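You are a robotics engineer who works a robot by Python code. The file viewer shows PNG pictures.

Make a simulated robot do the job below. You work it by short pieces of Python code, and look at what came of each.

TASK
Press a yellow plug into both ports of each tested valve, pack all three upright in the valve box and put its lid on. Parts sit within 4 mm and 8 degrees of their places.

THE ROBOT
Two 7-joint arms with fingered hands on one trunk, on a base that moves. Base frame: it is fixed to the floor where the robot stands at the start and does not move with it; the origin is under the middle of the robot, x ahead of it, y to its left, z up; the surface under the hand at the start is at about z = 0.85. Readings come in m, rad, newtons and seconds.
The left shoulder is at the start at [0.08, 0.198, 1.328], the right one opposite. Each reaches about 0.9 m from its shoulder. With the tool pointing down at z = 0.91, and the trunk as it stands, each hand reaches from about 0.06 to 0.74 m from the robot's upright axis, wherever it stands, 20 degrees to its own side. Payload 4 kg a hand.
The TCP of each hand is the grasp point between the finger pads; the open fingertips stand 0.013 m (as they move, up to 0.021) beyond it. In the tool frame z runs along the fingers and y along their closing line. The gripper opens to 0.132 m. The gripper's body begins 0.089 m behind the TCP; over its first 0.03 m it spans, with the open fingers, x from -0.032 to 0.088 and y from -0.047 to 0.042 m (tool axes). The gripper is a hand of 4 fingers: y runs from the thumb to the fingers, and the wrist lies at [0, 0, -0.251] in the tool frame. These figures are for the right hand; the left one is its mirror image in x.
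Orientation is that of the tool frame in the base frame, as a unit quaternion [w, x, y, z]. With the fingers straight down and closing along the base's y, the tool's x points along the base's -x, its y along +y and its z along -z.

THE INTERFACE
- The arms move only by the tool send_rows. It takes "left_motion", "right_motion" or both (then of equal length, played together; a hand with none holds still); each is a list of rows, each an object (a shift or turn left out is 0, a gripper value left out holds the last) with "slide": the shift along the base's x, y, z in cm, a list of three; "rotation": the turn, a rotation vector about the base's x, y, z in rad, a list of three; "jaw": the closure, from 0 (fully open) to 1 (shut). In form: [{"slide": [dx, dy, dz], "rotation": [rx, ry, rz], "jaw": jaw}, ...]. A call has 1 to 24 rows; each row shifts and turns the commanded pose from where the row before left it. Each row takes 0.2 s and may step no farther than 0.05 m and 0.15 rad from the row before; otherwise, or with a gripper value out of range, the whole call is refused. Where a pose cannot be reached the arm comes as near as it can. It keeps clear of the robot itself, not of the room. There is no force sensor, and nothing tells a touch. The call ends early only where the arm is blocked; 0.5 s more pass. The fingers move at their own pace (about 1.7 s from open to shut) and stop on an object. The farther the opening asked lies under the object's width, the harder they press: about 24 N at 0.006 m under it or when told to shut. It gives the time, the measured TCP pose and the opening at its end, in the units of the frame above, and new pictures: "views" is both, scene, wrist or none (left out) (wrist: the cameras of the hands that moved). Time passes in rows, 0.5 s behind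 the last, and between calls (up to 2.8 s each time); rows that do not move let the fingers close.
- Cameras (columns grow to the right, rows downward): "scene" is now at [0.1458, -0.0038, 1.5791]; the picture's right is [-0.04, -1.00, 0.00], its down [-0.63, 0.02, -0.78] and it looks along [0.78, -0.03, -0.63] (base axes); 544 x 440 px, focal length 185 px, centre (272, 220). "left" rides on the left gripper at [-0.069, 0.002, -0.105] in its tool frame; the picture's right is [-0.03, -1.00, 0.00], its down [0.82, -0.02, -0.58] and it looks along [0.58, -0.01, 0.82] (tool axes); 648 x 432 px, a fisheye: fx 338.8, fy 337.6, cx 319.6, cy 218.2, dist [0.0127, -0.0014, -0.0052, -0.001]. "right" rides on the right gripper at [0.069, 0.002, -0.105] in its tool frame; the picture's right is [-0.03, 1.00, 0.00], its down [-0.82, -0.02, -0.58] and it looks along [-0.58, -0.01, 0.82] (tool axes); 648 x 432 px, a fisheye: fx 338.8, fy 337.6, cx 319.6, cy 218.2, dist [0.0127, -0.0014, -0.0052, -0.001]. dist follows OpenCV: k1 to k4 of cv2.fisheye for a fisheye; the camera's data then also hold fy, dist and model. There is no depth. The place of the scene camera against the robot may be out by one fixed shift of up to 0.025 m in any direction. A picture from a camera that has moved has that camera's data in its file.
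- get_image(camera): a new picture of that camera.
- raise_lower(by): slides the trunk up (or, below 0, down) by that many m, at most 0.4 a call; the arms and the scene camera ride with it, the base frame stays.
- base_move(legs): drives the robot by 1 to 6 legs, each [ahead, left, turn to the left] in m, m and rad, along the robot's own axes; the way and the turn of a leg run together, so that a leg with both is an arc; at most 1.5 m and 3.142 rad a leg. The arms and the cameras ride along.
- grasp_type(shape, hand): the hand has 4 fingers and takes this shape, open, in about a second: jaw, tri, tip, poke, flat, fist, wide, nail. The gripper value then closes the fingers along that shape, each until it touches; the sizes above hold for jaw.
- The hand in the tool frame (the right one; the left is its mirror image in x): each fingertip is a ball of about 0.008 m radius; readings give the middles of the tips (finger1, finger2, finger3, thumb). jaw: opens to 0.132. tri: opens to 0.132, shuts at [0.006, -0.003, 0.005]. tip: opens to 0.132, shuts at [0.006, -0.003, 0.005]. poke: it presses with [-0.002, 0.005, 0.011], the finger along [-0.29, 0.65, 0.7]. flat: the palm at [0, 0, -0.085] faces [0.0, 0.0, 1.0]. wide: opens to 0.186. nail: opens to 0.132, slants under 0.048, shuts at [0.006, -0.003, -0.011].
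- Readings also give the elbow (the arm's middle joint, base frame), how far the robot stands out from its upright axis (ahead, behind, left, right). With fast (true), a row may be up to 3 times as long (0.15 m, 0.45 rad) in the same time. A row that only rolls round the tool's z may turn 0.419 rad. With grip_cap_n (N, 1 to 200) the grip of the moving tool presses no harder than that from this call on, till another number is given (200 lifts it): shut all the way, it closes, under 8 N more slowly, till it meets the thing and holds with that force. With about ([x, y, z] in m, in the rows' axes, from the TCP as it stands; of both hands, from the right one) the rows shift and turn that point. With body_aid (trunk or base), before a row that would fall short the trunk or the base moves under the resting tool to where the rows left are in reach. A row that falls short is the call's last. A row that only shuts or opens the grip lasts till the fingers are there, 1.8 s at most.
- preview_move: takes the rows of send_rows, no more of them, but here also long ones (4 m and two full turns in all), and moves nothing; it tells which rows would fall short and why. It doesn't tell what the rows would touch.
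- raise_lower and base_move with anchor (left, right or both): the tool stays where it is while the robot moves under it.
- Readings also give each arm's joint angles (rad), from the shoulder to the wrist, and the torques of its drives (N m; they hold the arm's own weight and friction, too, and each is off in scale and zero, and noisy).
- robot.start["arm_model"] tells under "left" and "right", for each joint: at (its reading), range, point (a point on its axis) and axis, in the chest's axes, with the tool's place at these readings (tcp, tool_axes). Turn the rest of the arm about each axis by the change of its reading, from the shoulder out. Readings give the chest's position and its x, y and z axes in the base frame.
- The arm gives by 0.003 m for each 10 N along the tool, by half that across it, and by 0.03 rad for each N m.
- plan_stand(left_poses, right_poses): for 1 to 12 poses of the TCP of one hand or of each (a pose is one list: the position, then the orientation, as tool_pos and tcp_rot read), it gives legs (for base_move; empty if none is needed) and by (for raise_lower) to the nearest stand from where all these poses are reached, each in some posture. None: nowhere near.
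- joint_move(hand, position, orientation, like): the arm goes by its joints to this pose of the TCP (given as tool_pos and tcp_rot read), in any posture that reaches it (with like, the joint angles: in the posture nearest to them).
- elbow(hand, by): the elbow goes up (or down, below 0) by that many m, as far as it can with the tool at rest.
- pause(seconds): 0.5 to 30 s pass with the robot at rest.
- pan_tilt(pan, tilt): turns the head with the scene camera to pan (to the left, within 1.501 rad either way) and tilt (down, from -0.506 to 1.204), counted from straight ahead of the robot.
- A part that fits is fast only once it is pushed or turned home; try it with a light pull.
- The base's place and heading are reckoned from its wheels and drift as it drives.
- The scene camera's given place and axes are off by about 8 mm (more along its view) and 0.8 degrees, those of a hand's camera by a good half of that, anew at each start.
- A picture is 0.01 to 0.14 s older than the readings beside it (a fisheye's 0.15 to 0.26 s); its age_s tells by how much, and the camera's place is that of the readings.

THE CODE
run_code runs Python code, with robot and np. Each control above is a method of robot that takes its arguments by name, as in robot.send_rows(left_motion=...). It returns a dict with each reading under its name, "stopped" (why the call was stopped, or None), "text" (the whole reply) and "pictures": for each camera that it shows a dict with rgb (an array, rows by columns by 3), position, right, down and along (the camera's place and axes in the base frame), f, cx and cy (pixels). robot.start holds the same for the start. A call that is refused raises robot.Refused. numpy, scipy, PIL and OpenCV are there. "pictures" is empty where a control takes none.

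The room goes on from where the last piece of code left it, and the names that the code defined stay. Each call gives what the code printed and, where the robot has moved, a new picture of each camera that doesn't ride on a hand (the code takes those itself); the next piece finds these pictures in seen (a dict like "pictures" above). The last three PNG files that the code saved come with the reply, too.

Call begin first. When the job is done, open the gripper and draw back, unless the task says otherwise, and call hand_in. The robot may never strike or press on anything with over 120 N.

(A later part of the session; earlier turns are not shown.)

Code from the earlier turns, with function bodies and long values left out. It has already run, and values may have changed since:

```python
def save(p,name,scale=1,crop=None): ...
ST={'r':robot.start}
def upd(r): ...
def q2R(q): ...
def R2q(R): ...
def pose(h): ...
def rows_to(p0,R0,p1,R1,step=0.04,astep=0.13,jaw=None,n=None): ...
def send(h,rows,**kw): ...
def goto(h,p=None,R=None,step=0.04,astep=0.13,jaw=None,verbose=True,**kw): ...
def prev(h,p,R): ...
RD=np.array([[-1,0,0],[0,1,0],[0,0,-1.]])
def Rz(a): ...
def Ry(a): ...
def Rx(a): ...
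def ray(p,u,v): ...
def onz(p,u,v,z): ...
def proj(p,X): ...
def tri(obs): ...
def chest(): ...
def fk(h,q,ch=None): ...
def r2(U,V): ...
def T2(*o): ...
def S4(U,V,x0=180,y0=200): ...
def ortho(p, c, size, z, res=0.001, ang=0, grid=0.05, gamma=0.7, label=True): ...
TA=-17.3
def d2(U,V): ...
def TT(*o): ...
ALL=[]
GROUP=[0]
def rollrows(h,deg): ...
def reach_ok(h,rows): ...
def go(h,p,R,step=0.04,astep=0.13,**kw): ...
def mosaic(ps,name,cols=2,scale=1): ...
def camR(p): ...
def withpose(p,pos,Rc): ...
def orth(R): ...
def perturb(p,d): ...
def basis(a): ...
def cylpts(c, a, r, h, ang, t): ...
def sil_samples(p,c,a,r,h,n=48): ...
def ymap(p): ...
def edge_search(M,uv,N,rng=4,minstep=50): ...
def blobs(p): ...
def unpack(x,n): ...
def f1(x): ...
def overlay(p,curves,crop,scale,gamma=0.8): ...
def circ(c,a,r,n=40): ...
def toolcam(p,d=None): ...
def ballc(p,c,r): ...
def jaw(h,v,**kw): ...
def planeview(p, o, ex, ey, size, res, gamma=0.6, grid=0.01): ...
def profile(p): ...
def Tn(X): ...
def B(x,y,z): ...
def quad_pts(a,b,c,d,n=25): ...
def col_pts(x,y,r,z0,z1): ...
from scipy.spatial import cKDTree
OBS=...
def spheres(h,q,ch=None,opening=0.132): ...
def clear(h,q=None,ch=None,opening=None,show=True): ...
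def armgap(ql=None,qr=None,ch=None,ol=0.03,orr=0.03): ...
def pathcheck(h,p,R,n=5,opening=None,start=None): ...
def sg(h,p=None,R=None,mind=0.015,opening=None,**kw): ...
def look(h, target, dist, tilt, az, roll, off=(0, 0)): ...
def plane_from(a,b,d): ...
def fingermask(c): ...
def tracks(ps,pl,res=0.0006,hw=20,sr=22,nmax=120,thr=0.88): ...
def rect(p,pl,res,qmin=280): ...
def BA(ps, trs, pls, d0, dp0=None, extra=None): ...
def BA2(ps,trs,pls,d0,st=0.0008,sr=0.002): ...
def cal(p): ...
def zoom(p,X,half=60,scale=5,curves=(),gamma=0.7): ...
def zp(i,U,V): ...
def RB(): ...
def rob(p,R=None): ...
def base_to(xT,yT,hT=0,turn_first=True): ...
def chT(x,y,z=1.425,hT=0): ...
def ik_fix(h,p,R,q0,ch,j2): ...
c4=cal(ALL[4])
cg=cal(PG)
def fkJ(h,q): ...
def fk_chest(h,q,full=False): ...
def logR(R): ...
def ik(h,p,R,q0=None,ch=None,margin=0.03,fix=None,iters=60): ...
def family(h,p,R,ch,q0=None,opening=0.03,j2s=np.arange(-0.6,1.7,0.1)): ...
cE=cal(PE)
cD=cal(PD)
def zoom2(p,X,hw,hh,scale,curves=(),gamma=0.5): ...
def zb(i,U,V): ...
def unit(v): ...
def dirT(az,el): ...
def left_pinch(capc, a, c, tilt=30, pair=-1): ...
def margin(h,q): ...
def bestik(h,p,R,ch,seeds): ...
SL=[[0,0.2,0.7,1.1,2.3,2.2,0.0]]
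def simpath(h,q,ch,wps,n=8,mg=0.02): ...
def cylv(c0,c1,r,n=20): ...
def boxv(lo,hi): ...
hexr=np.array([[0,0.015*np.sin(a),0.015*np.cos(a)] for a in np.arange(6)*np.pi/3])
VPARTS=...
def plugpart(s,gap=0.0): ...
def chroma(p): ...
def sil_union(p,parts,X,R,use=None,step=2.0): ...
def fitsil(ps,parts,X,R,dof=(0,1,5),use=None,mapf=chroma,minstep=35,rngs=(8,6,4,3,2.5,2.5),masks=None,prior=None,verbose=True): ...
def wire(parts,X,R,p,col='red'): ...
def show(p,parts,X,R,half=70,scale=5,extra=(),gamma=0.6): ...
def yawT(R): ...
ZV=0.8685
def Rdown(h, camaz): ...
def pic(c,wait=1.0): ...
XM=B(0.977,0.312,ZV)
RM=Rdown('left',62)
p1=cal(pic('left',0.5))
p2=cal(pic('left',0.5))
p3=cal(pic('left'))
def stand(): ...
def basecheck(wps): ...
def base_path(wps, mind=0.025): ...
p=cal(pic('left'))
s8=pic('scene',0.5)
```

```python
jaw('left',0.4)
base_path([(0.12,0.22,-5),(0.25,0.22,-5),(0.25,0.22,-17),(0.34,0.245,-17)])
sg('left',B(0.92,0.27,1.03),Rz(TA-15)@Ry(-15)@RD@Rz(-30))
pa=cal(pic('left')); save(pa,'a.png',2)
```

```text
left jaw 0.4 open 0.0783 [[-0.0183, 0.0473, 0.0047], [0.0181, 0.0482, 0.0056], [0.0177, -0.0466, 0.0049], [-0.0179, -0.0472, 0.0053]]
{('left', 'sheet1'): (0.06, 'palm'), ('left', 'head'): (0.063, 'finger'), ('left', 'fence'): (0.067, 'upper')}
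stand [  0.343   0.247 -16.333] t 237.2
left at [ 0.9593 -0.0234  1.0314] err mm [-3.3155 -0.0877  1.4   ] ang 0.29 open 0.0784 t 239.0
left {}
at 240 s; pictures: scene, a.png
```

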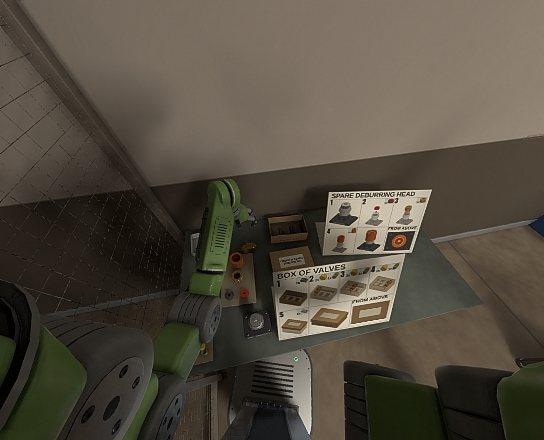

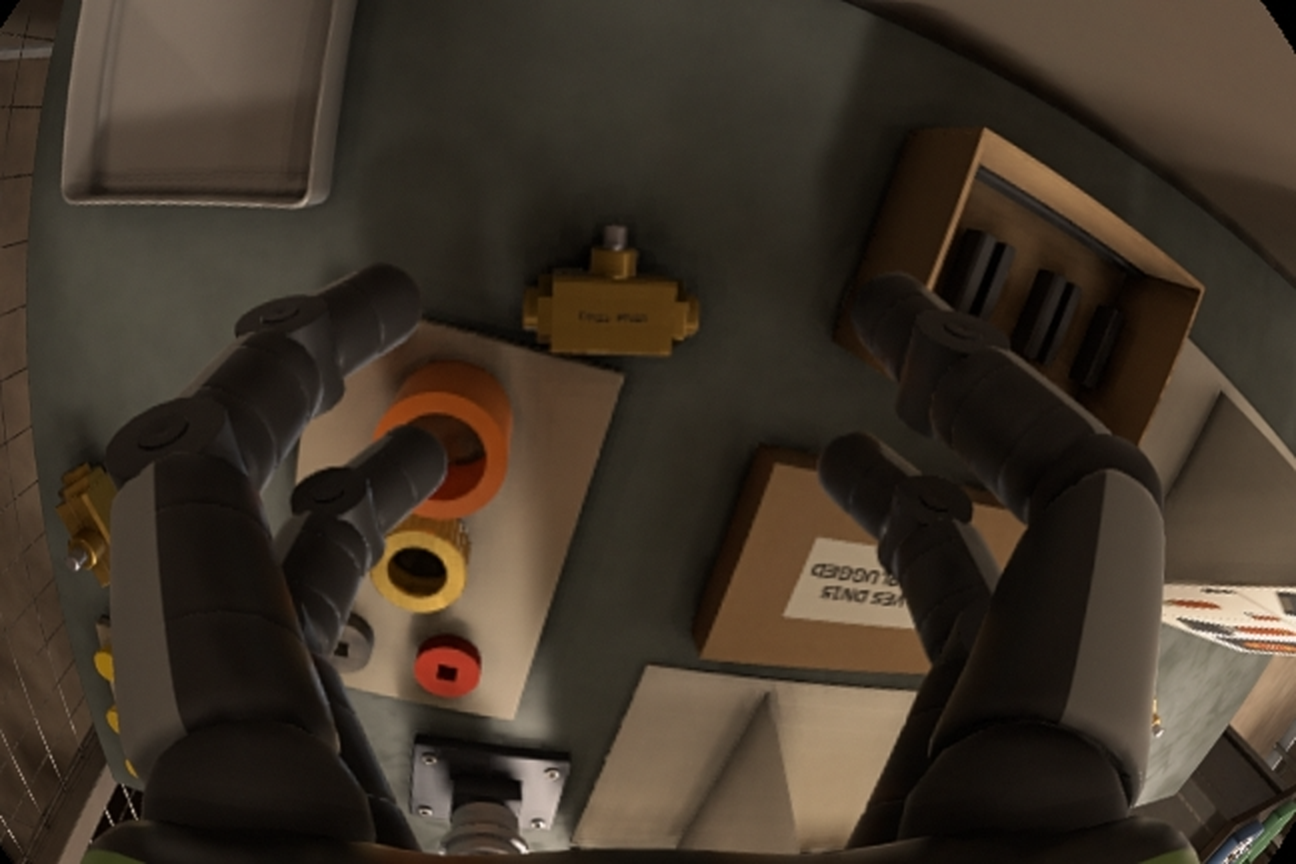

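```python
def rb(p):
    if 'RB' not in p:
        a=p['rgb'].astype(np.float32); p['RB']=(a[...,0]-a[...,2])*2.0
    return p['RB']
ZS=ZV-0.0025
a=onz(pa,*d2(526,310),ZS);b=onz(pa,*d2(698,318),ZS); y0=np.degrees(np.arctan2(*(a-b)[[1,0]]))
Rs=Rz(y0)@Rx(90); print(Rs[:,2]@Rz(TA))
X,R=fitsil([pa],VPARTS,(a+b)/2,Rs,use=(0,1,2,3)); print(Tn(X),yawT(R))
camaz=yawT(R)+90
def pinch_pose(h,pt,R,pair='near'):
    sx=(-1 if h=='left' else 1)*(1 if pair=='near' else -1)
    return np.array(pt)-R@[sx*0.018,0,0.005]
def roll_to(h,deg): send(h,rollrows(h,deg))
sg('left',B(0.94,0.26,1.01),Rdown('left',100))
Rp=Rdown('left',camaz); bon=X+R@[0,0,0.0235]
sg('left',pinch_pose('left',bon+[0,0,0.09],Rp),Rp)
pb=cal(pic('left'))
X,R=fitsil([pa,pb],VPARTS,X,R,dof=(0,1,2,5),use=(0,1,2,3)); print(Tn(X),yawT(R))
mosaic([show(q,VPARTS,X,R,90,3.5) for q in (pa,pb)],'a.png'); save(pb,'b.png',1.5); print(ST['r']['left_joint angles'])
```

```text
[0.9822 0.1879 0.    ]
fit n [103] med 0.69 bias 0.64
[0.9049 0.2543 0.866 ] 102.38048638494206
left at [ 0.9768 -0.0385  1.0092] err mm [-1.9369  0.3074 -0.8   ] ang 0.4 open 0.0784 t 242.9
left {}
left at [ 0.9849 -0.0373  0.9619] err mm [0.0494 0.0105 0.9   ] ang 0.82 open 0.0784 t 245.9
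left {'orange': (0.055, 'finger')}
fit n [102, 145] med 0.48 bias 0.9
[0.9039 0.2542 0.8617] 101.61755985588863
[-0.016, 0.337, 0.342, 1.196, 2.231, 2.388, 1.183]
at 247 s; pictures: scene, a.png, b.png
```

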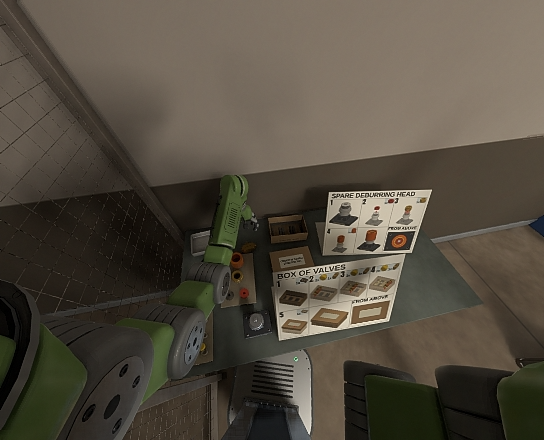

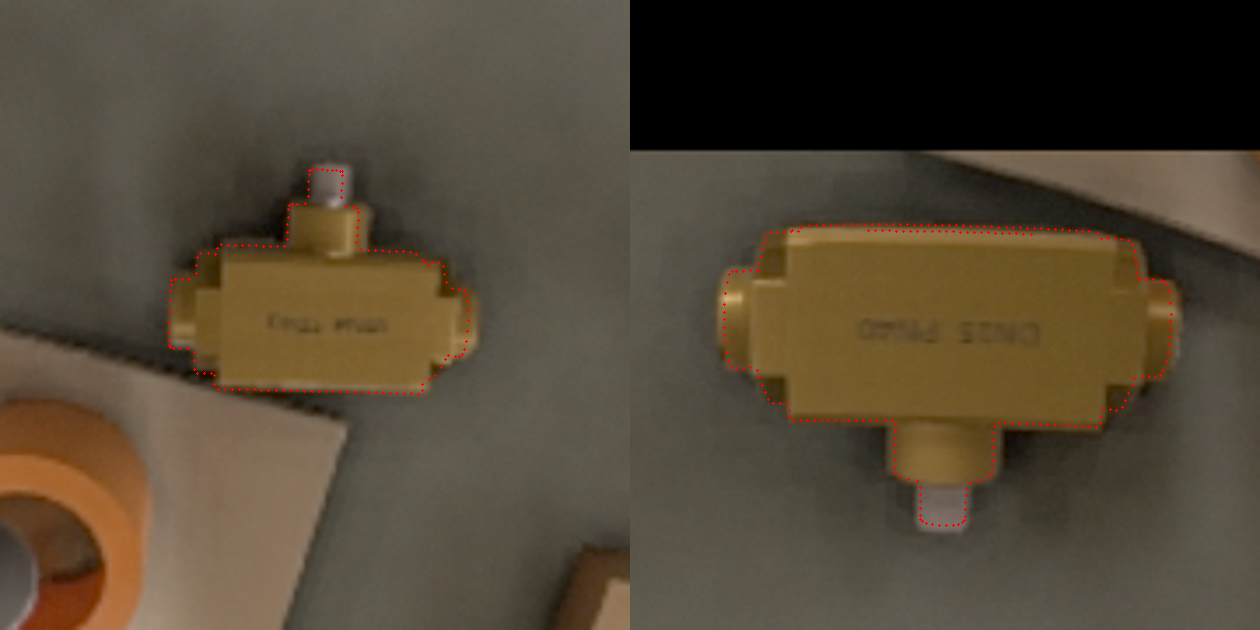

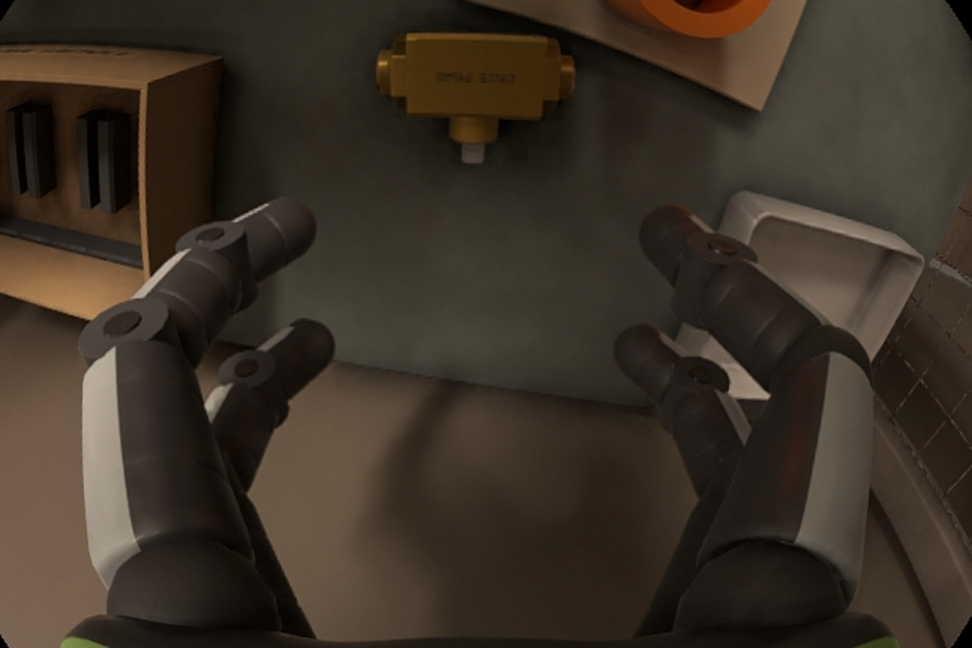

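```python
VPARTS=[boxv((-.025,-.013,-.0155),(.025,.013,.0155)),np.vstack([hexr+[0.030,0,0],hexr-[0.030,0,0]]),cylv((-.0362,0,0),(.0362,0,0),.0088),cylv((0,0,0),(0,0,.0273),.009),cylv((0,0,0),(0,0,.0362),.0042)]
X,R=fitsil([pb],VPARTS,[X[0],X[1],ZS],R,use=(0,1,2,3),mapf=rb); print(Tn(X),yawT(R))
Rp=Rdown('left',yawT(R)+90); bon=X+R@[0,0,0.0235]
jaw('left',0.75)
sg('left',pinch_pose('left',bon+[0,0,0.03],Rp),Rp,step=0.02)
pc=cal(pic('left'))
X,R=fitsil([pc],VPARTS,X,R,use=(0,1,2,3),mapf=rb); print(Tn(X),yawT(R))
X2,R2=fitsil([pc],VPARTS,X,R,dof=(0,1,2,5),use=(0,1,2,3),mapf=rb); print(Tn(X2),yawT(R2))
X3,R3=fitsil([pb,pc],VPARTS,X,R,dof=(0,1,2,5),use=(0,1,2,3),mapf=rb); print(Tn(X3),yawT(R3))
save(show(pc,VPARTS,X,R,130,4),'a.png')
```

```text
fit n [192] med 0.49 bias -0.15
[0.9035 0.2543 0.866 ] 101.21089104024793
left jaw 0.75 open 0.0311 [[-0.0175, 0.0207, 0.0041], [0.0183, 0.0211, 0.0047], [0.0185, -0.0204, 0.0034], [-0.0181, -0.023, 0.0055]]
left at [ 0.9861 -0.0364  0.9002] err mm [ 2.6727  1.3706 -0.8   ] ang 0.78 open 0.0333 t 249.8
left {'orange': (0.043, 'finger')}
fit n [176] med 0.43 bias -0.27
[0.9031 0.2542 0.866 ] 101.16615986839312
fit n [178] med 0.42 bias -0.43
[0.9031 0.2542 0.8663] 101.22163383451102
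fit n [194, 175] med 0.48 bias -0.09
[0.9033 0.2543 0.8655] 101.27422425382657
at 251 s; pictures: scene, a.png
```

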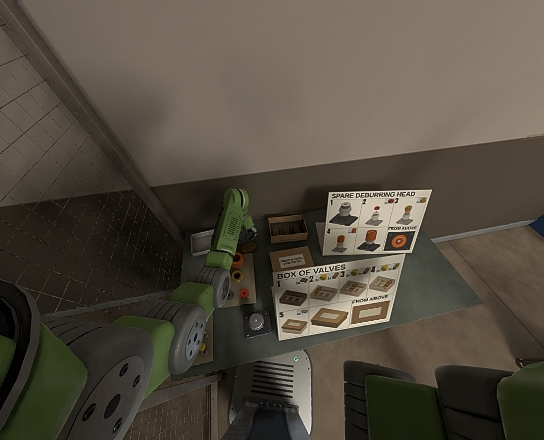

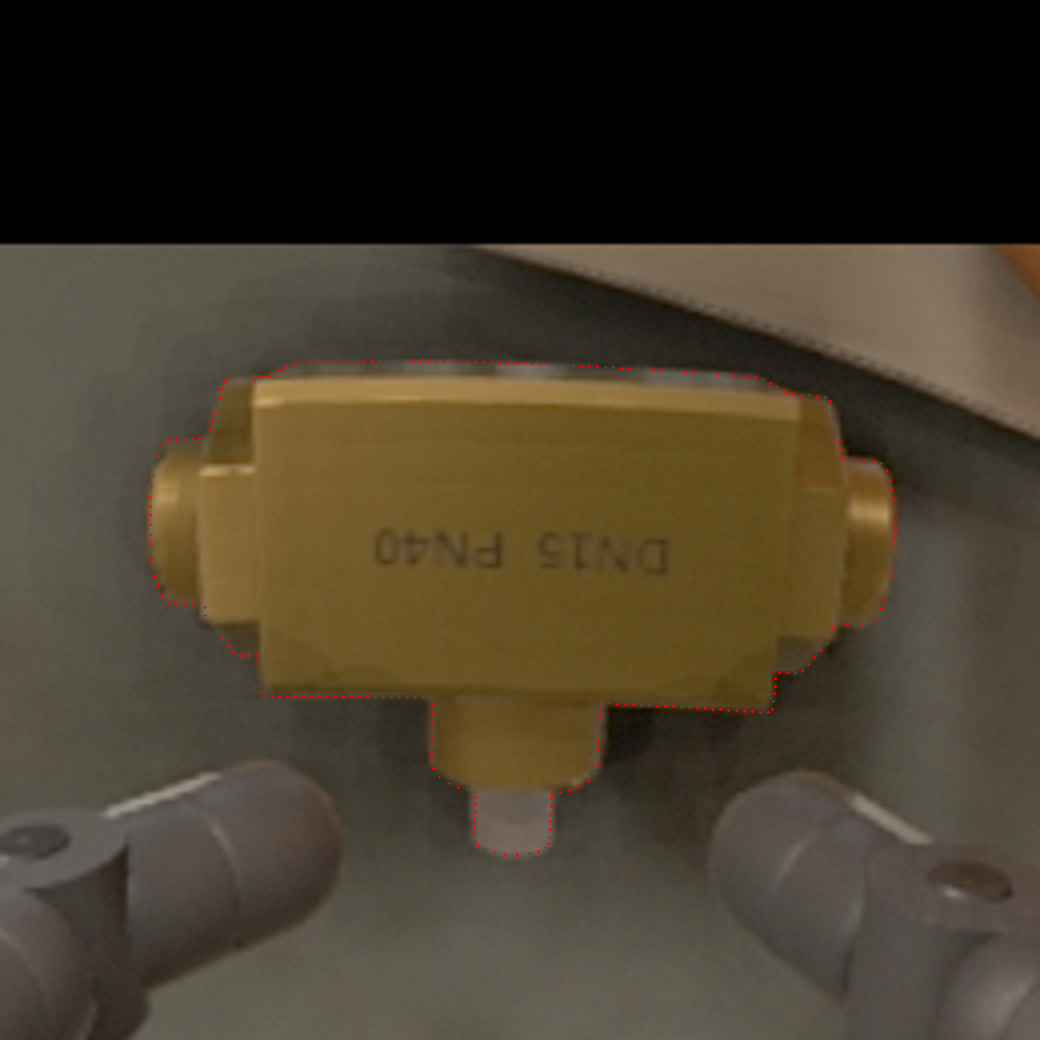

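```python
def rel(h,dp=(0,0,0),drv=(0,0,0),step=0.01,astep=0.08,n=None,jaw=None,verbose=True,**kw):
    dp=np.array(dp,float);drv=np.array(drv,float)
    if n is None: n=max(1,int(np.ceil(max(np.linalg.norm(dp)/step,np.linalg.norm(drv)/astep))))
    row={'slide':[float(x) for x in dp/n*100],'rotation':[float(x) for x in drv/n]}
    if jaw is not None: row['jaw']=float(jaw)
    p0=pose(h)[0]; r=send(h,[row]*n,**kw)
    if 'out of reach' in r['text']: print('SHORT:',[l for l in r['text'].split('\n') if 'out of reach' in l])
    if verbose: print(h,'T',Tn(pose(h)[0]),'moved-cmd mm',((pose(h)[0]-p0-dp)*1000).round(1),'open',r[h+'_opening'],'t',r['t'])
    return r
def intool(p,X,R=None):
    # object pose (base frame, from calibrated picture p) -> tool frame
    tc=toolcam(p); A=camR(tc)@camR(p).T
    Xt=tc['position']+A@(np.array(X)-p['position'])
    return Xt if R is None else (Xt,A@R)
def toolR(p): return camR(p)@camR(toolcam(p)).T
def toolP(p): return p['position']-toolR(p)@toolcam(p)['position']
NEAR={'left':np.array([-0.018,0,0.005]),'right':np.array([0.018,0,0.005])}
bon=X+R@[0,0,0.0238]
d=toolR(pc)@(intool(pc,bon)-NEAR['left']); drv=logR(Rdown('left',yawT(R)+90)@toolR(pc).T); print(d,np.degrees(drv))
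rel('left',[d[0],d[1],0],drv); rel('left',[0,0,d[2]+0.0005],step=0.008)
pd_=cal(pic('left'))
X,R=fitsil([pd_],VPARTS,X,R,use=(0,1,2,3),mapf=rb,minstep=50,rngs=(5,4,3,2.5)); print(Tn(X),yawT(R),intool(pd_,X+R@[0,0,0.0238])-NEAR['left'])
save(show(pd_,VPARTS,X,R,130,4),'a.png')
```

```text
[-0.0002 -0.0013 -0.0307] [ 0.244   0.0038 -0.6931]
left T [0.9448 0.2635 0.9015] moved-cmd mm [-1.4  0.8  1.2] open 0.0333 t 251.2
left T [0.947  0.2605 0.8707] moved-cmd mm [ 1.2 -3.5 -0.6] open 0.0333 t 252.3
fit n [121] med 0.28 bias -1.4
[0.9036 0.2542 0.866 ] 101.15624355341741 [-0.001  -0.0004  0.0004]
at 253 s; pictures: scene, a.png
```

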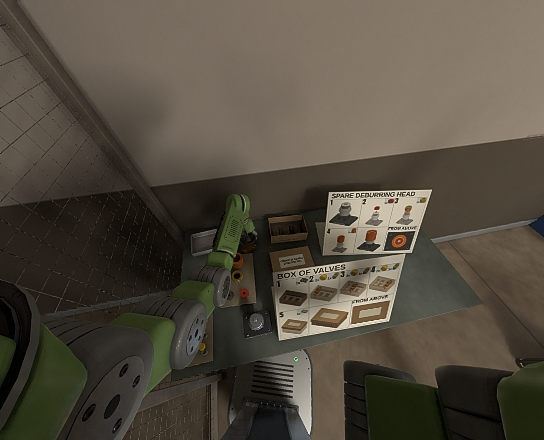

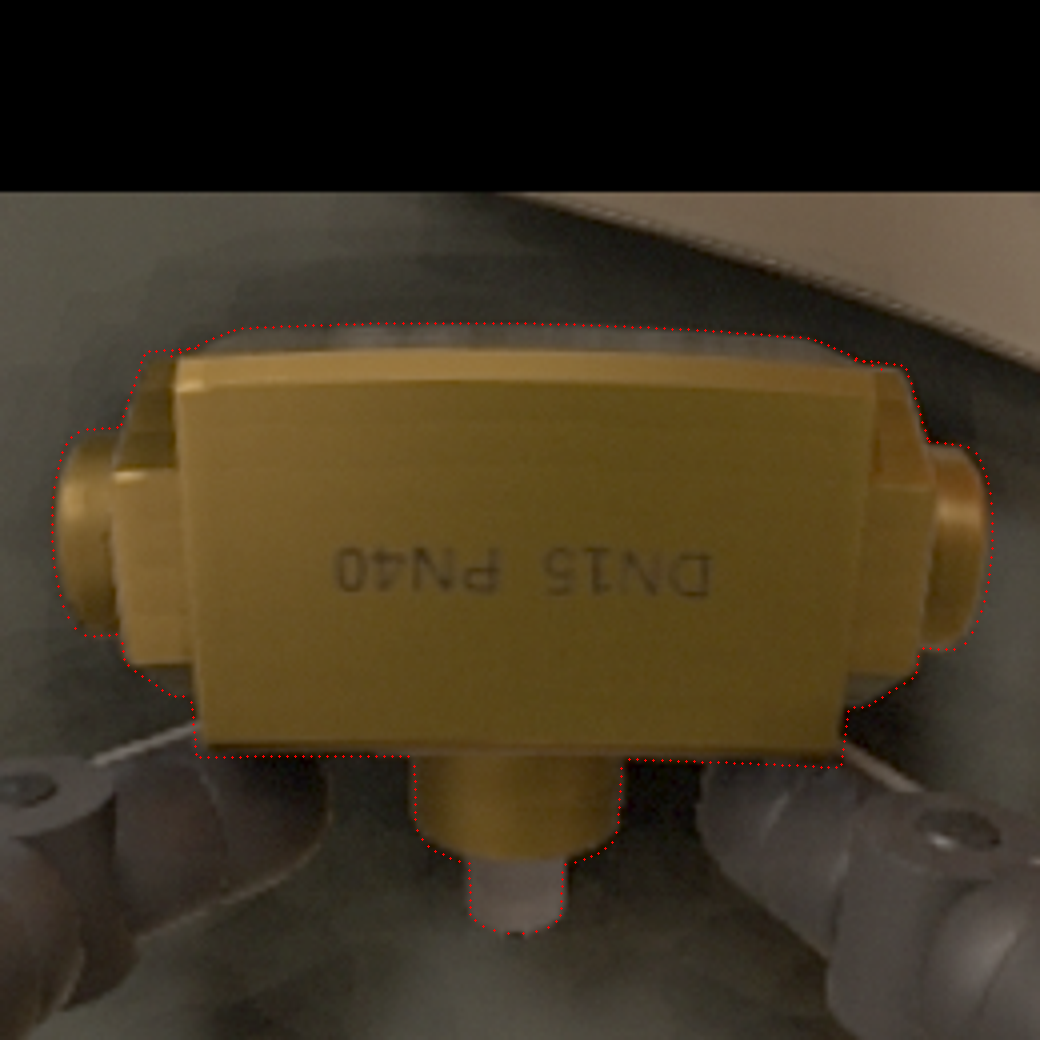

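```python
xt=toolR(pd_)[:,0]
rel('left',-xt*0.0008)
jaw('left',1.0); q1=cal(pic('left',0.5)); print(q1['r']['left_opening'],q1['r']['left_fingertips'])
rel('left',xt*0.02+[0,0,0.006],step=0.006)
q2=cal(pic('left',0.5))
rel('left',[0,0,0.016],step=0.005)
q3=cal(pic('left',0.5)); print(q3['r']['left_opening'],q3['r']['left_fingertips'])
mosaic([q1,q2,q3],'a.png')
```

```text
left T [0.9465 0.261  0.8715] moved-cmd mm [0.6 0.3 0.7] open 0.0333 t 254.0
left jaw 1.0 open 0.0143 [[-0.0179, 0.0169, 0.0054], [0.0179, 0.0116, 0.0049], [0.018, -0.0089, 0.0044], [-0.0182, -0.0175, 0.005]]
0.0108 [[-0.0179, 0.0169, 0.0054], [0.0186, 0.0072, 0.0066], [0.018, -0.0058, 0.0057], [-0.0177, -0.017, 0.0042]]
left T [0.965  0.2644 0.8768] moved-cmd mm [-1.2 -0.2 -0.2] open 0.009 t 257.6
left T [0.9645 0.2639 0.892 ] moved-cmd mm [-0.5 -0.9  0.2] open 0.0071 t 259.6
0.0 [[-0.0184, 0.0063, 0.0065], [0.0183, 0.0071, 0.0057], [0.0175, -0.006, 0.0055], [-0.018, -0.0083, 0.0049]]
at 260 s; pictures: scene, a.png
```

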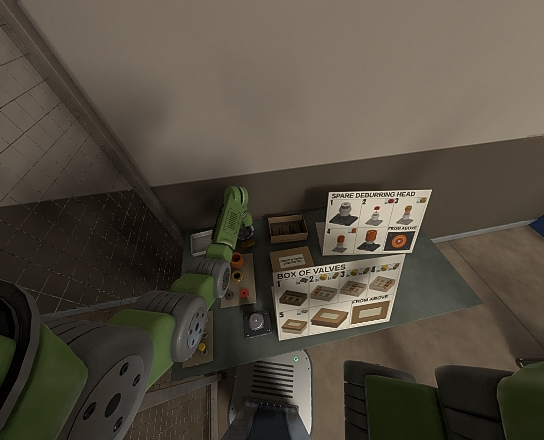

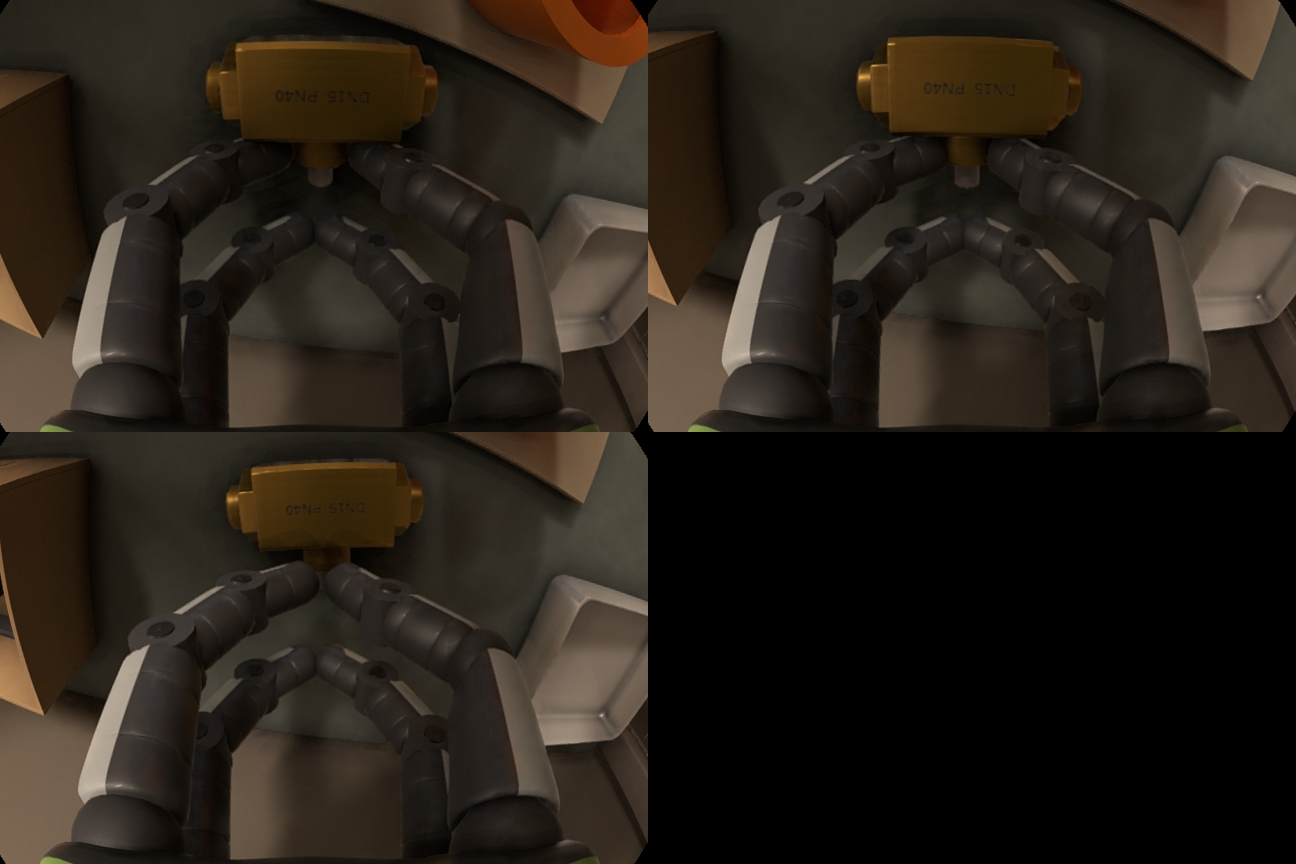

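```python
jaw('left',0.55)
rel('left',[0,0,0.04],step=0.02)
pe=cal(pic('left'))
X,R=fitsil([pe],VPARTS,X+xt*0.018,R,use=(0,1,2,3),mapf=rb,rngs=(14,10,6,4,3,2.5)); print(Tn(X),yawT(R))
save(show(pe,VPARTS,X,R,130,3),'a.png')
Rg=Rdown('left',yawT(R))
sg('left',X+[0,0,0.06],Rg)
pf=cal(pic('left'))
X,R=fitsil([pf],VPARTS,X,R,use=(0,1,2,3),mapf=rb); print(Tn(X),yawT(R))
save(show(pf,VPARTS,X,R,130,3),'b.png')
```

```text
left jaw 0.55 open 0.0589 [[-0.0188, 0.0381, 0.0049], [0.0181, 0.0378, 0.0052], [0.0181, -0.0367, 0.0044], [-0.0183, -0.0367, 0.0049]]
left T [0.9651 0.2643 0.9335] moved-cmd mm [0.5 0.1 1.2] open 0.0591 t 262.1
fit n [223] med 0.72 bias -0.53
[0.9197 0.2579 0.866 ] 104.64233295017556
left at [ 0.9574 -0.0353  0.9259] err mm [-1.3083 -0.5628 -0.0734] ang 0.26 open 0.0591 t 265.9
left {'orange': (0.022, 'finger')}
fit n [160] med 0.34 bias -0.37
[0.9201 0.259  0.866 ] 104.38648657015634
at 267 s; pictures: scene, a.png, b.png
```

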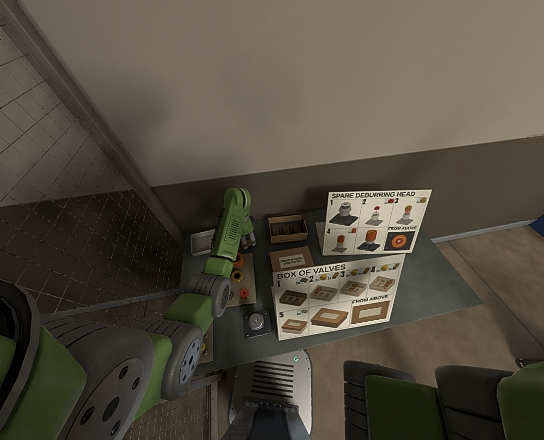

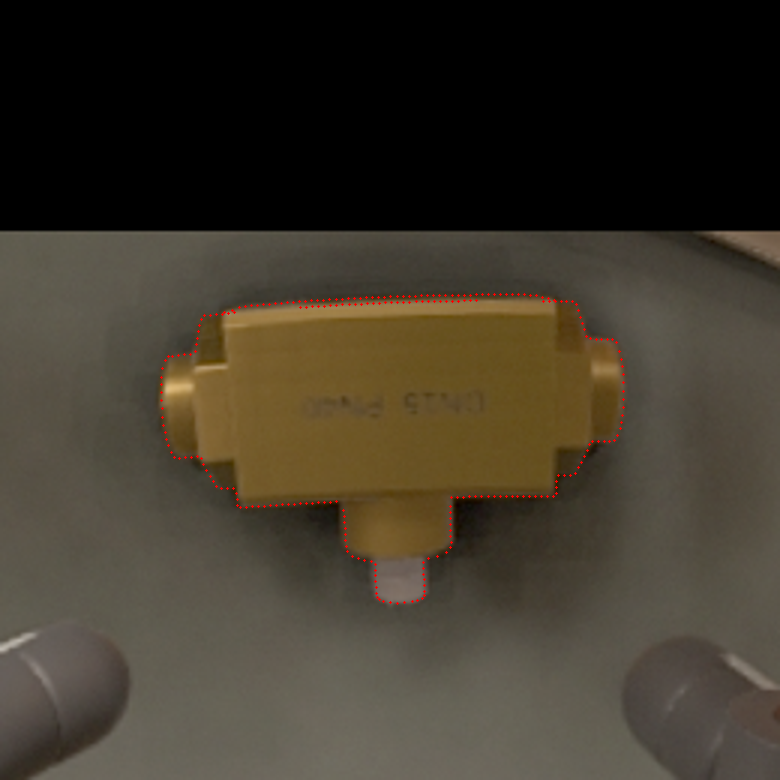

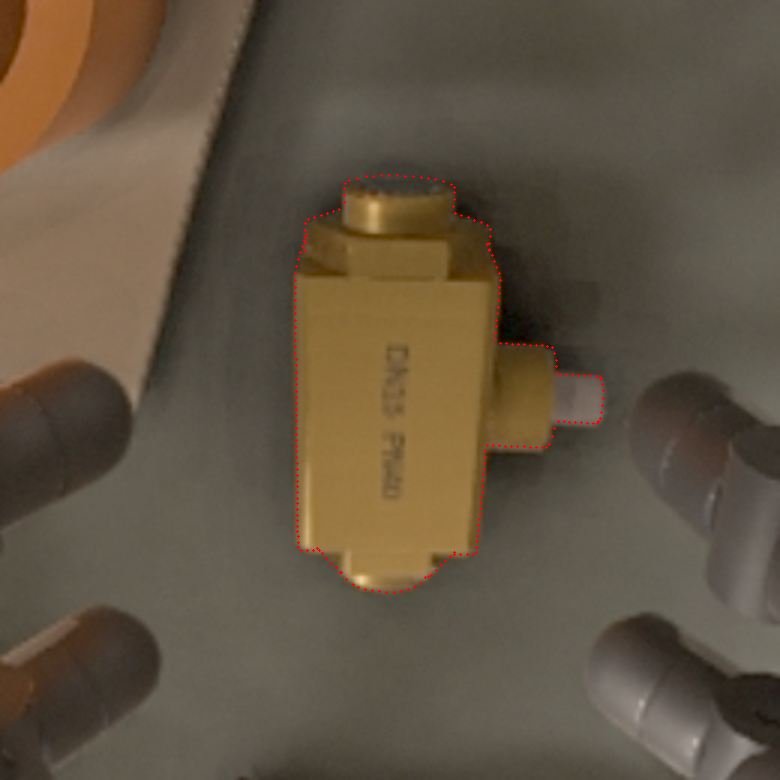

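```python
jaw('left',0.69)
d=toolR(pf)@(intool(pf,X+[0,0,0.004])-[0,0,0.005]); print(d)
rel('left',[d[0],d[1],0]); rel('left',[0,0,d[2]],step=0.012)
g0=cal(pic('left',0.5))
jaw('left',1.0)
def inhand(p,Xh,Rh,parts=None,use=(0,1,2,3),**kw):
    tc=toolcam(p); X0,R0=np.array(Xh),np.array(Rh)
    Xh,Rh=fitsil([tc],parts or VPARTS,X0,R0,dof=range(6),use=use,mapf=rb,prior=lambda X,R:np.r_[logR(R@R0.T)/0.05,(X-X0)/0.003],verbose=False,**kw); return Xh,Rh
for k in range(2):
    g=cal(pic('left',1.0)); print(g['r']['t'],g['r']['left_opening'],g['r']['left_fingertips'])
Xh,Rh=intool(g0,X,R); Rh0=Rh.copy()
Xh,Rh=inhand(g,Xh,Rh); print(Xh*1000,np.degrees(logR(Rh@Rh0.T)))
rel('left',[0,0,0.01],step=0.005)
gs=[g0,g]
for k in range(3):
    g=cal(pic('left',3.0)); Xh,Rh=inhand(g,Xh,Rh); print(g['r']['t'],g['r']['left_opening'],g['r']['left_fingertips'],Xh*1000,np.degrees(logR(Rh@Rh0.T)))
    if k!=1: gs.append(g)
mosaic([q['rgb'][40:300,160:480] for q in gs],'a.png',scale=2)
```

```text
left jaw 0.69 open 0.041 [[-0.0183, 0.0281, 0.0063], [0.0176, 0.028, 0.0053], [0.0182, -0.0278, 0.0045], [-0.0177, -0.0277, 0.0052]]
[ 0.0024 -0.0003 -0.0506]
left T [0.9202 0.2589 0.9255] moved-cmd mm [-0.5  1.6 -0.4] open 0.0411 t 268.6
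left T [0.9206 0.2563 0.8768] moved-cmd mm [-0.4 -2.6  1.9] open 0.0411 t 270.0
left jaw 1.0 open 0.0285 [[-0.0172, 0.0195, 0.0055], [0.019, 0.0211, 0.0047], [0.0181, -0.0213, 0.0054], [-0.0177, -0.0207, 0.0049]]
272.6 0.0288 [[-0.0172, 0.0195, 0.0055], [0.0178, 0.021, 0.0041], [0.0185, -0.0212, 0.0046], [-0.0187, -0.0209, 0.0041]]
273.6 0.0288 [[-0.0172, 0.0195, 0.0055], [0.0178, 0.021, 0.0041], [0.0185, -0.0212, 0.0046], [-0.0187, -0.0209, 0.0041]]
[-1.19    0.3666  8.5831] [-1.3879 -1.8954  1.0425]
left T [0.9214 0.2585 0.8858] moved-cmd mm [1.7 1.8 1.1] open 0.0288 t 274.5
277.5 0.0288 [[-0.0172, 0.0195, 0.0055], [0.0178, 0.021, 0.0041], [0.0173, -0.0211, 0.0054], [-0.0187, -0.0209, 0.0041]] [-0.8897 -0.1765  9.8294] [-1.3665 -1.6725  0.6175]
280.5 0.0288 [[-0.0172, 0.0195, 0.0055], [0.0178, 0.021, 0.0041], [0.0173, -0.0211, 0.0054], [-0.0187, -0.0209, 0.0041]] [-0.9326 -0.2015  9.8079] [-1.2152 -1.5726  0.6288]
283.5 0.0288 [[-0.0172, 0.0195, 0.0055], [0.0178, 0.021, 0.0041], [0.0173, -0.0211, 0.0054], [-0.0187, -0.0209, 0.0041]] [-0.874  -0.1888  9.963 ] [-1.4511 -1.5596  0.7353]
at 283 s; pictures: scene, a.png
```

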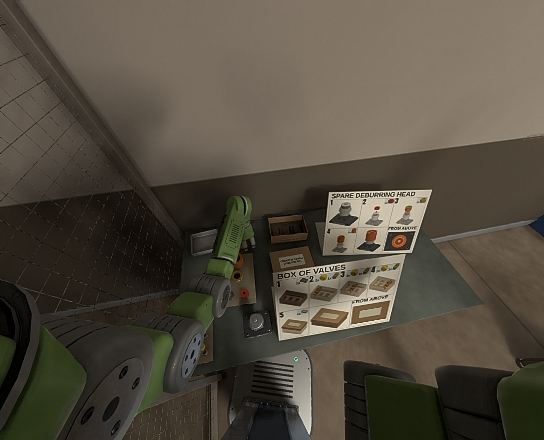

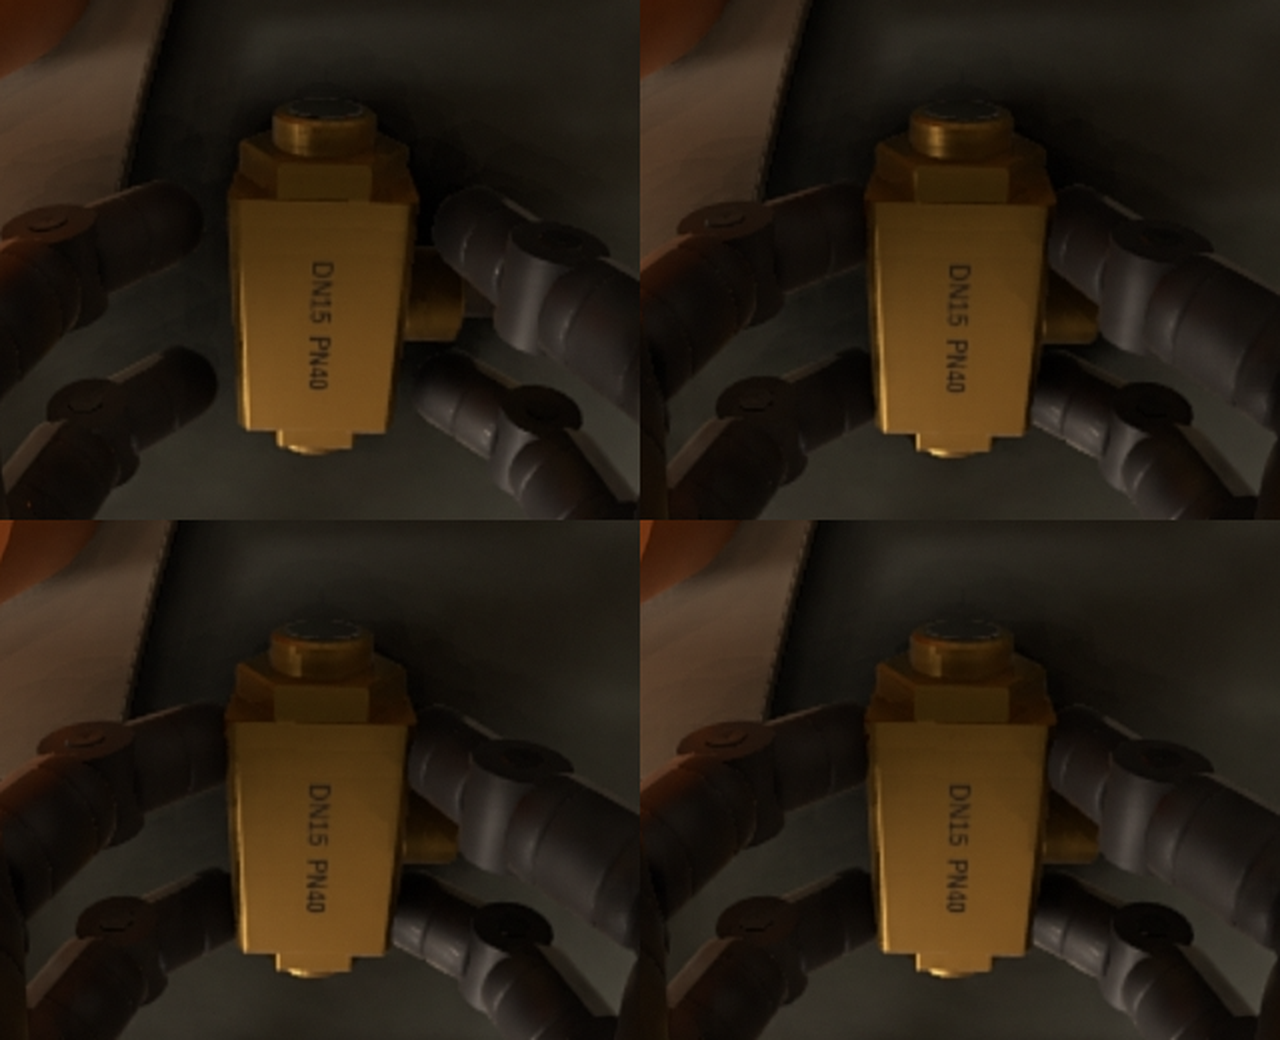

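```python
rel('left',Rz(TA)@[0.05,0.01,0.003],step=0.02)
for s in (1,-1,1,-1):
    rel('left',Rz(TA)@[0.0,0.04*s,0],[0,0,np.radians(-30*s)],step=0.04,astep=0.13)
    g=cal(pic('left',0.5)); Xh,Rh=inhand(g,Xh,Rh); print(g['r']['t'],g['r']['left_opening'],Xh*1000,np.degrees(logR(Rh@Rh0.T)))
    if g['r']['left_opening']<0.02: break
save(g,'a.png',1.5)
```

```text
left T [0.9719 0.2676 0.89  ] moved-cmd mm [ 0.4 -1.2  1.5] open 0.0288 t 284.5
left T [0.9707 0.3093 0.8901] moved-cmd mm [-0.7  1.9  0.1] open 0.0288 t 285.8
286.3 0.0288 [-1.0592 -0.3205  9.6243] [-1.2694 -1.5193  0.5112]
left T [0.9726 0.2684 0.8882] moved-cmd mm [ 1.6 -0.9 -2. ] open 0.0288 t 287.7
288.2 0.0288 [-0.7415 -0.3191 10.1242] [-1.797  -1.6     0.4957]
left T [0.9717 0.3079 0.888 ] moved-cmd mm [-1.1 -0.5 -0.4] open 0.0288 t 289.6
290.1 0.0288 [-2.1167 -0.4071  7.7175] [-0.7749 -1.8528  0.0146]
left T [0.971  0.2687 0.8894] moved-cmd mm [-0.2  1.2  1.3] open 0.0288 t 291.5
292.0 0.0288 [-0.7618 -0.203  10.3559] [-1.5309 -1.8721  0.185 ]
at 292 s; pictures: scene, a.png
```

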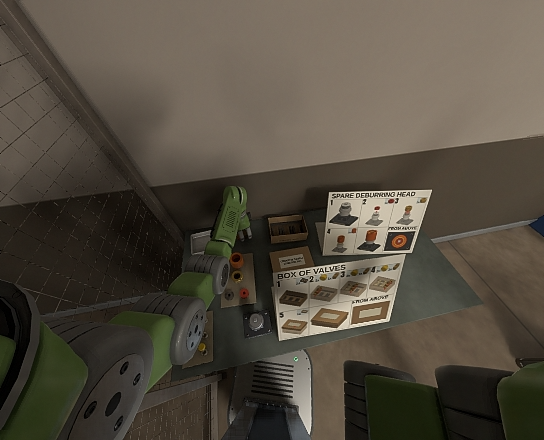

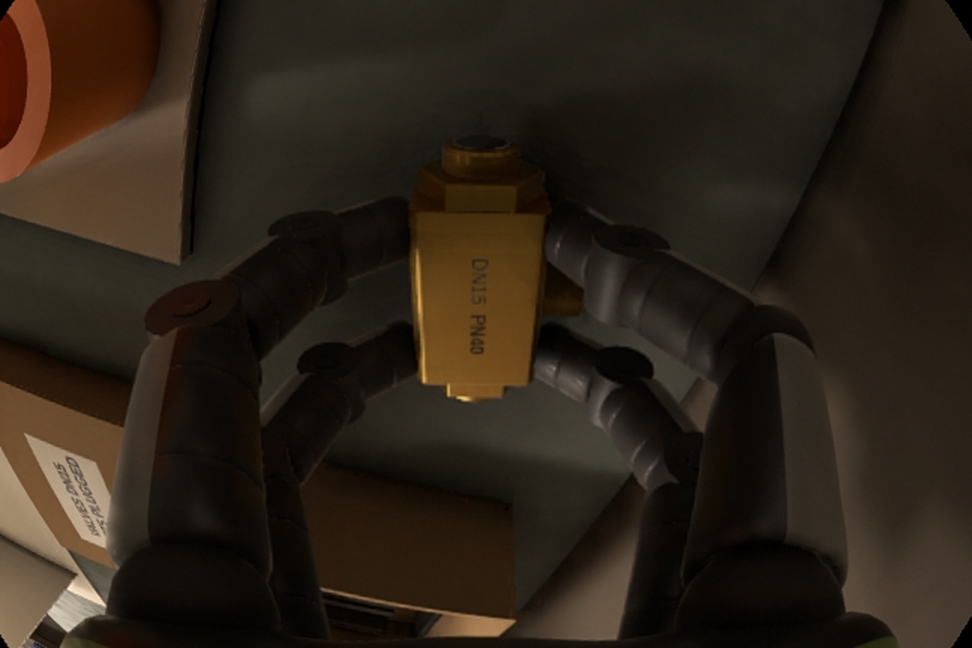

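```python
def held(h,lo): 
    o=ST['r'][h+'_opening']; 
    if o<lo: print('LOST GRIP',o)
    return o>=lo
rel('left',[0,0,0.008])
for k in range(2):
    rel('left',[0,0,0],[0,0,np.radians(83)],astep=0.13)
assert held('left',0.02)
print(ST['r']['left_joint angles'])
g=cal(pic('left',0.5)); Xh,Rh=inhand(g,Xh,Rh); Xw=toolP(g)+toolR(g)@Xh; Rw=toolR(g)@Rh; print(Tn(Xw),Rw[:,2]@Rz(TA))
tgt=B(0.975,0.27,ZS)
rel('left',[tgt[0]-Xw[0],tgt[1]-Xw[1],0]); rel('left',[0,0,ZS-Xw[2]],step=0.006)
jaw('left',0.66); rel('left',[0,0,0.07],step=0.02)
pf=cal(pic('left'))
X,R=fitsil([pf],VPARTS,tgt,Rz(np.degrees(np.arctan2(Rw[1,2],Rw[0,2]))+90)@Rx(90),use=(0,1,2,3),mapf=rb); print(Tn(X),yawT(R),R[:,2]@Rz(TA))
save(show(pf,VPARTS,X,R,130,3),'b.png')
sd=R[:,2]; 
for lean in (40,45):
  for cz in (1.40,1.33,1.28):
    Rp=Rz(np.degrees(np.arctan2(-sd[1],-sd[0])))@Ry(-lean)@RD
    b=bestik('left',pinch_pose('left',X+sd*0.023,Rp,'far'),Rp,(np.r_[chest()[0][:2],cz],chest()[1]),SL); print(lean,cz,b)
```

```text
left T [0.9715 0.269  0.8957] moved-cmd mm [ 0.6 -0.1 -1.4] open 0.0288 t 292.6
left T [0.9729 0.2694 0.8961] moved-cmd mm [1.4 0.  0.4] open 0.0288 t 295.4
left T [0.9711 0.2672 0.8971] moved-cmd mm [-2.3 -1.6  1. ] open 0.0288 t 298.1
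[0.01, 0.506, 0.101, 1.044, 2.463, 2.028, 2.759]
[0.9718 0.2661 0.8861] [-0.9999 -0.0119 -0.0046]
left T [0.9748 0.2702 0.8977] moved-cmd mm [ 0.3 -0.9  0.7] open 0.0288 t 299.1
left T [0.9744 0.2716 0.8754] moved-cmd mm [ 0.   1.4 -2.2] open 0.0288 t 300.3
left jaw 0.66 open 0.0462 [[-0.0181, 0.03, 0.0047], [0.0172, 0.0303, 0.0041], [0.0182, -0.0306, 0.0054], [-0.0171, -0.0307, 0.0047]]
left T [0.9742 0.2729 0.9473] moved-cmd mm [-1.5  0.6 -0.7] open 0.0464 t 302.8
fit n [144] med 0.27 bias -0.15
[0.9746 0.2702 0.866 ] -89.49398512832828 [-1.     -0.0088  0.    ]
40 1.4 (array([-0.1189, -0.2704,  0.622 ,  1.2747,  2.5054,  1.1684, -1.3835]), 0.3)
40 1.33 (array([-0.1188, -0.3403,  0.7841,  1.3697,  2.4597,  1.3887, -1.5218]), 0.3)
40 1.28 (array([-0.1186, -0.3676,  0.9002,  1.4089,  2.4135,  1.5445, -1.6182]), 0.3)
45 1.4 (array([-0.1402, -0.3075,  0.5971,  1.3029,  2.464 ,  1.0487, -1.2741]), 0.3)
45 1.33 (array([-0.14  , -0.3844,  0.7563,  1.4108,  2.4408,  1.2639, -1.4268]), 0.3)
45 1.28 (array([-0.1399, -0.4164,  0.8696,  1.4606,  2.4071,  1.4175, -1.5291]), 0.3)
at 304 s; pictures: scene, b.png
```

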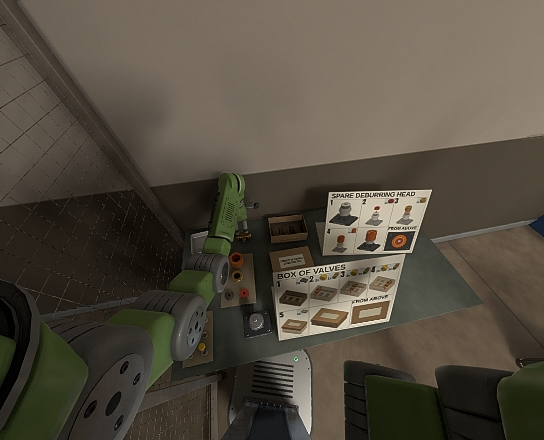

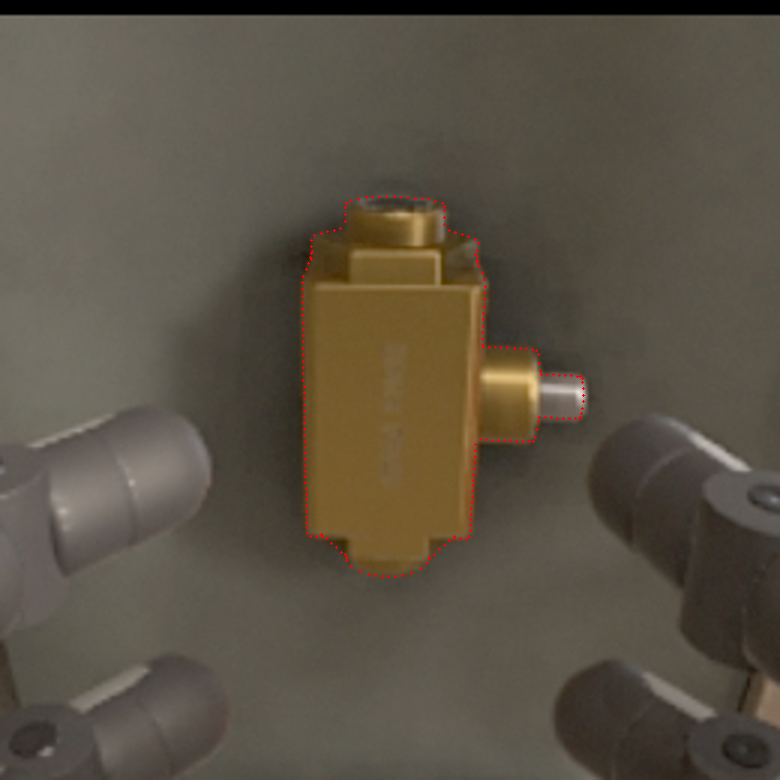

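```python
Xo,e=tri([(cE,*d2(582,320)),(cD,*d2(303,297)),(c4,*d2(1151,188))]); print('orange top',Xo@Rz(TA),e)
Xy,e=tri([(cE,*d2(551,424)),(c4,*d2(1022,225)),(cg,*d2(989,97))]); print('yellow top',Xy@Rz(TA),e)
Xd,e=tri([(cE,*d2(544,733)),(c4,*d2(752,588)),(cal(ALL[0]),*d2(1245,463))]); print('head top',Xd@Rz(TA),e)
o=Xo@Rz(TA); OBS['orange']=col_pts(o[0],o[1],0.027,0.86,o[2]); o=Xy@Rz(TA); OBS['ring']=col_pts(o[0],o[1],0.022,0.86,o[2]); o=Xd@Rz(TA); OBS['head']=col_pts(o[0],o[1],0.026,0.86,o[2])
KD={k:cKDTree(v) for k,v in OBS.items()}
print(Tn(onz(pa,*d2(440,460),Xo[2])))
Rp=Rz(np.degrees(np.arctan2(-sd[1],-sd[0])))@Ry(-42)@RD
tp=pinch_pose('left',X+sd*0.023,Rp,'far'); b=bestik('left',tp,Rp,chest(),SL); clear('left',b[0],opening=0.03)
```

```text
orange top [0.8411 0.3058 0.9064] [array([0.4, 0.1]), array([-0.2,  0. ]), array([-0.1, -0.3])]
yellow top [0.772  0.3099 0.8859] [array([-0.7, -1.5]), array([-0.8,  0.6]), array([0.9, 1.1])]
head top [0.5865 0.2522 0.9394] [array([-0.6, -3.3]), array([0.2, 2.8]), array([-0.4,  3.9])]
[0.8413 0.3098 0.9064]
left {'orange': (0.016, 'palm'), 'fence': (0.078, 'upper'), 'table': (0.062, 'palm')}
at 304 s; pictures: none, as the robot has not moved
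```

```python
rel('left',[0,0,0.02],step=0.02)
roll_to('left',135); roll_to('left',125); print(ST['r']['left_joint angles'])
jaw('left',0.76)
sg('left',tp+[0,0,0.06],Rp)
sg('left',tp+[0,0,0.025],Rp,step=0.015)
pc=cal(pic('left'))
X,R=fitsil([pc],VPARTS,X,R,use=(0,1,2,3),mapf=rb); print(Tn(X),yawT(R))
save(show(pc,VPARTS,X,R,130,4),'a.png')
```

```text
left T [0.9737 0.2713 0.967 ] moved-cmd mm [-1.  -1.2 -0.1] open 0.0464 t 304.6
[0.016, 0.286, 0.75, 0.681, 2.393, 2.138, -1.857]
left jaw 0.76 open 0.0305 [[-0.0179, 0.0226, 0.0052], [0.018, 0.023, 0.0054], [0.0172, -0.0225, 0.0047], [-0.0177, -0.0223, 0.0053]]
left at [ 1.0009 -0.0364  0.9399] err mm [-1.4429 -0.786  -1.8601] ang 0.34 open 0.0315 t 311.3
left {'orange': (0.061, 'finger'), 'fence': (0.074, 'upper')}
left at [ 1.0019 -0.0358  0.9079] err mm [-0.4429 -0.186   1.1399] ang 0.33 open 0.0315 t 312.3
left {'orange': (0.038, 'palm'), 'fence': (0.076, 'upper')}
fit n [114] med 0.39 bias -0.74
[0.9746 0.271  0.866 ] -89.52393706368834
at 313 s; pictures: scene, a.png
```

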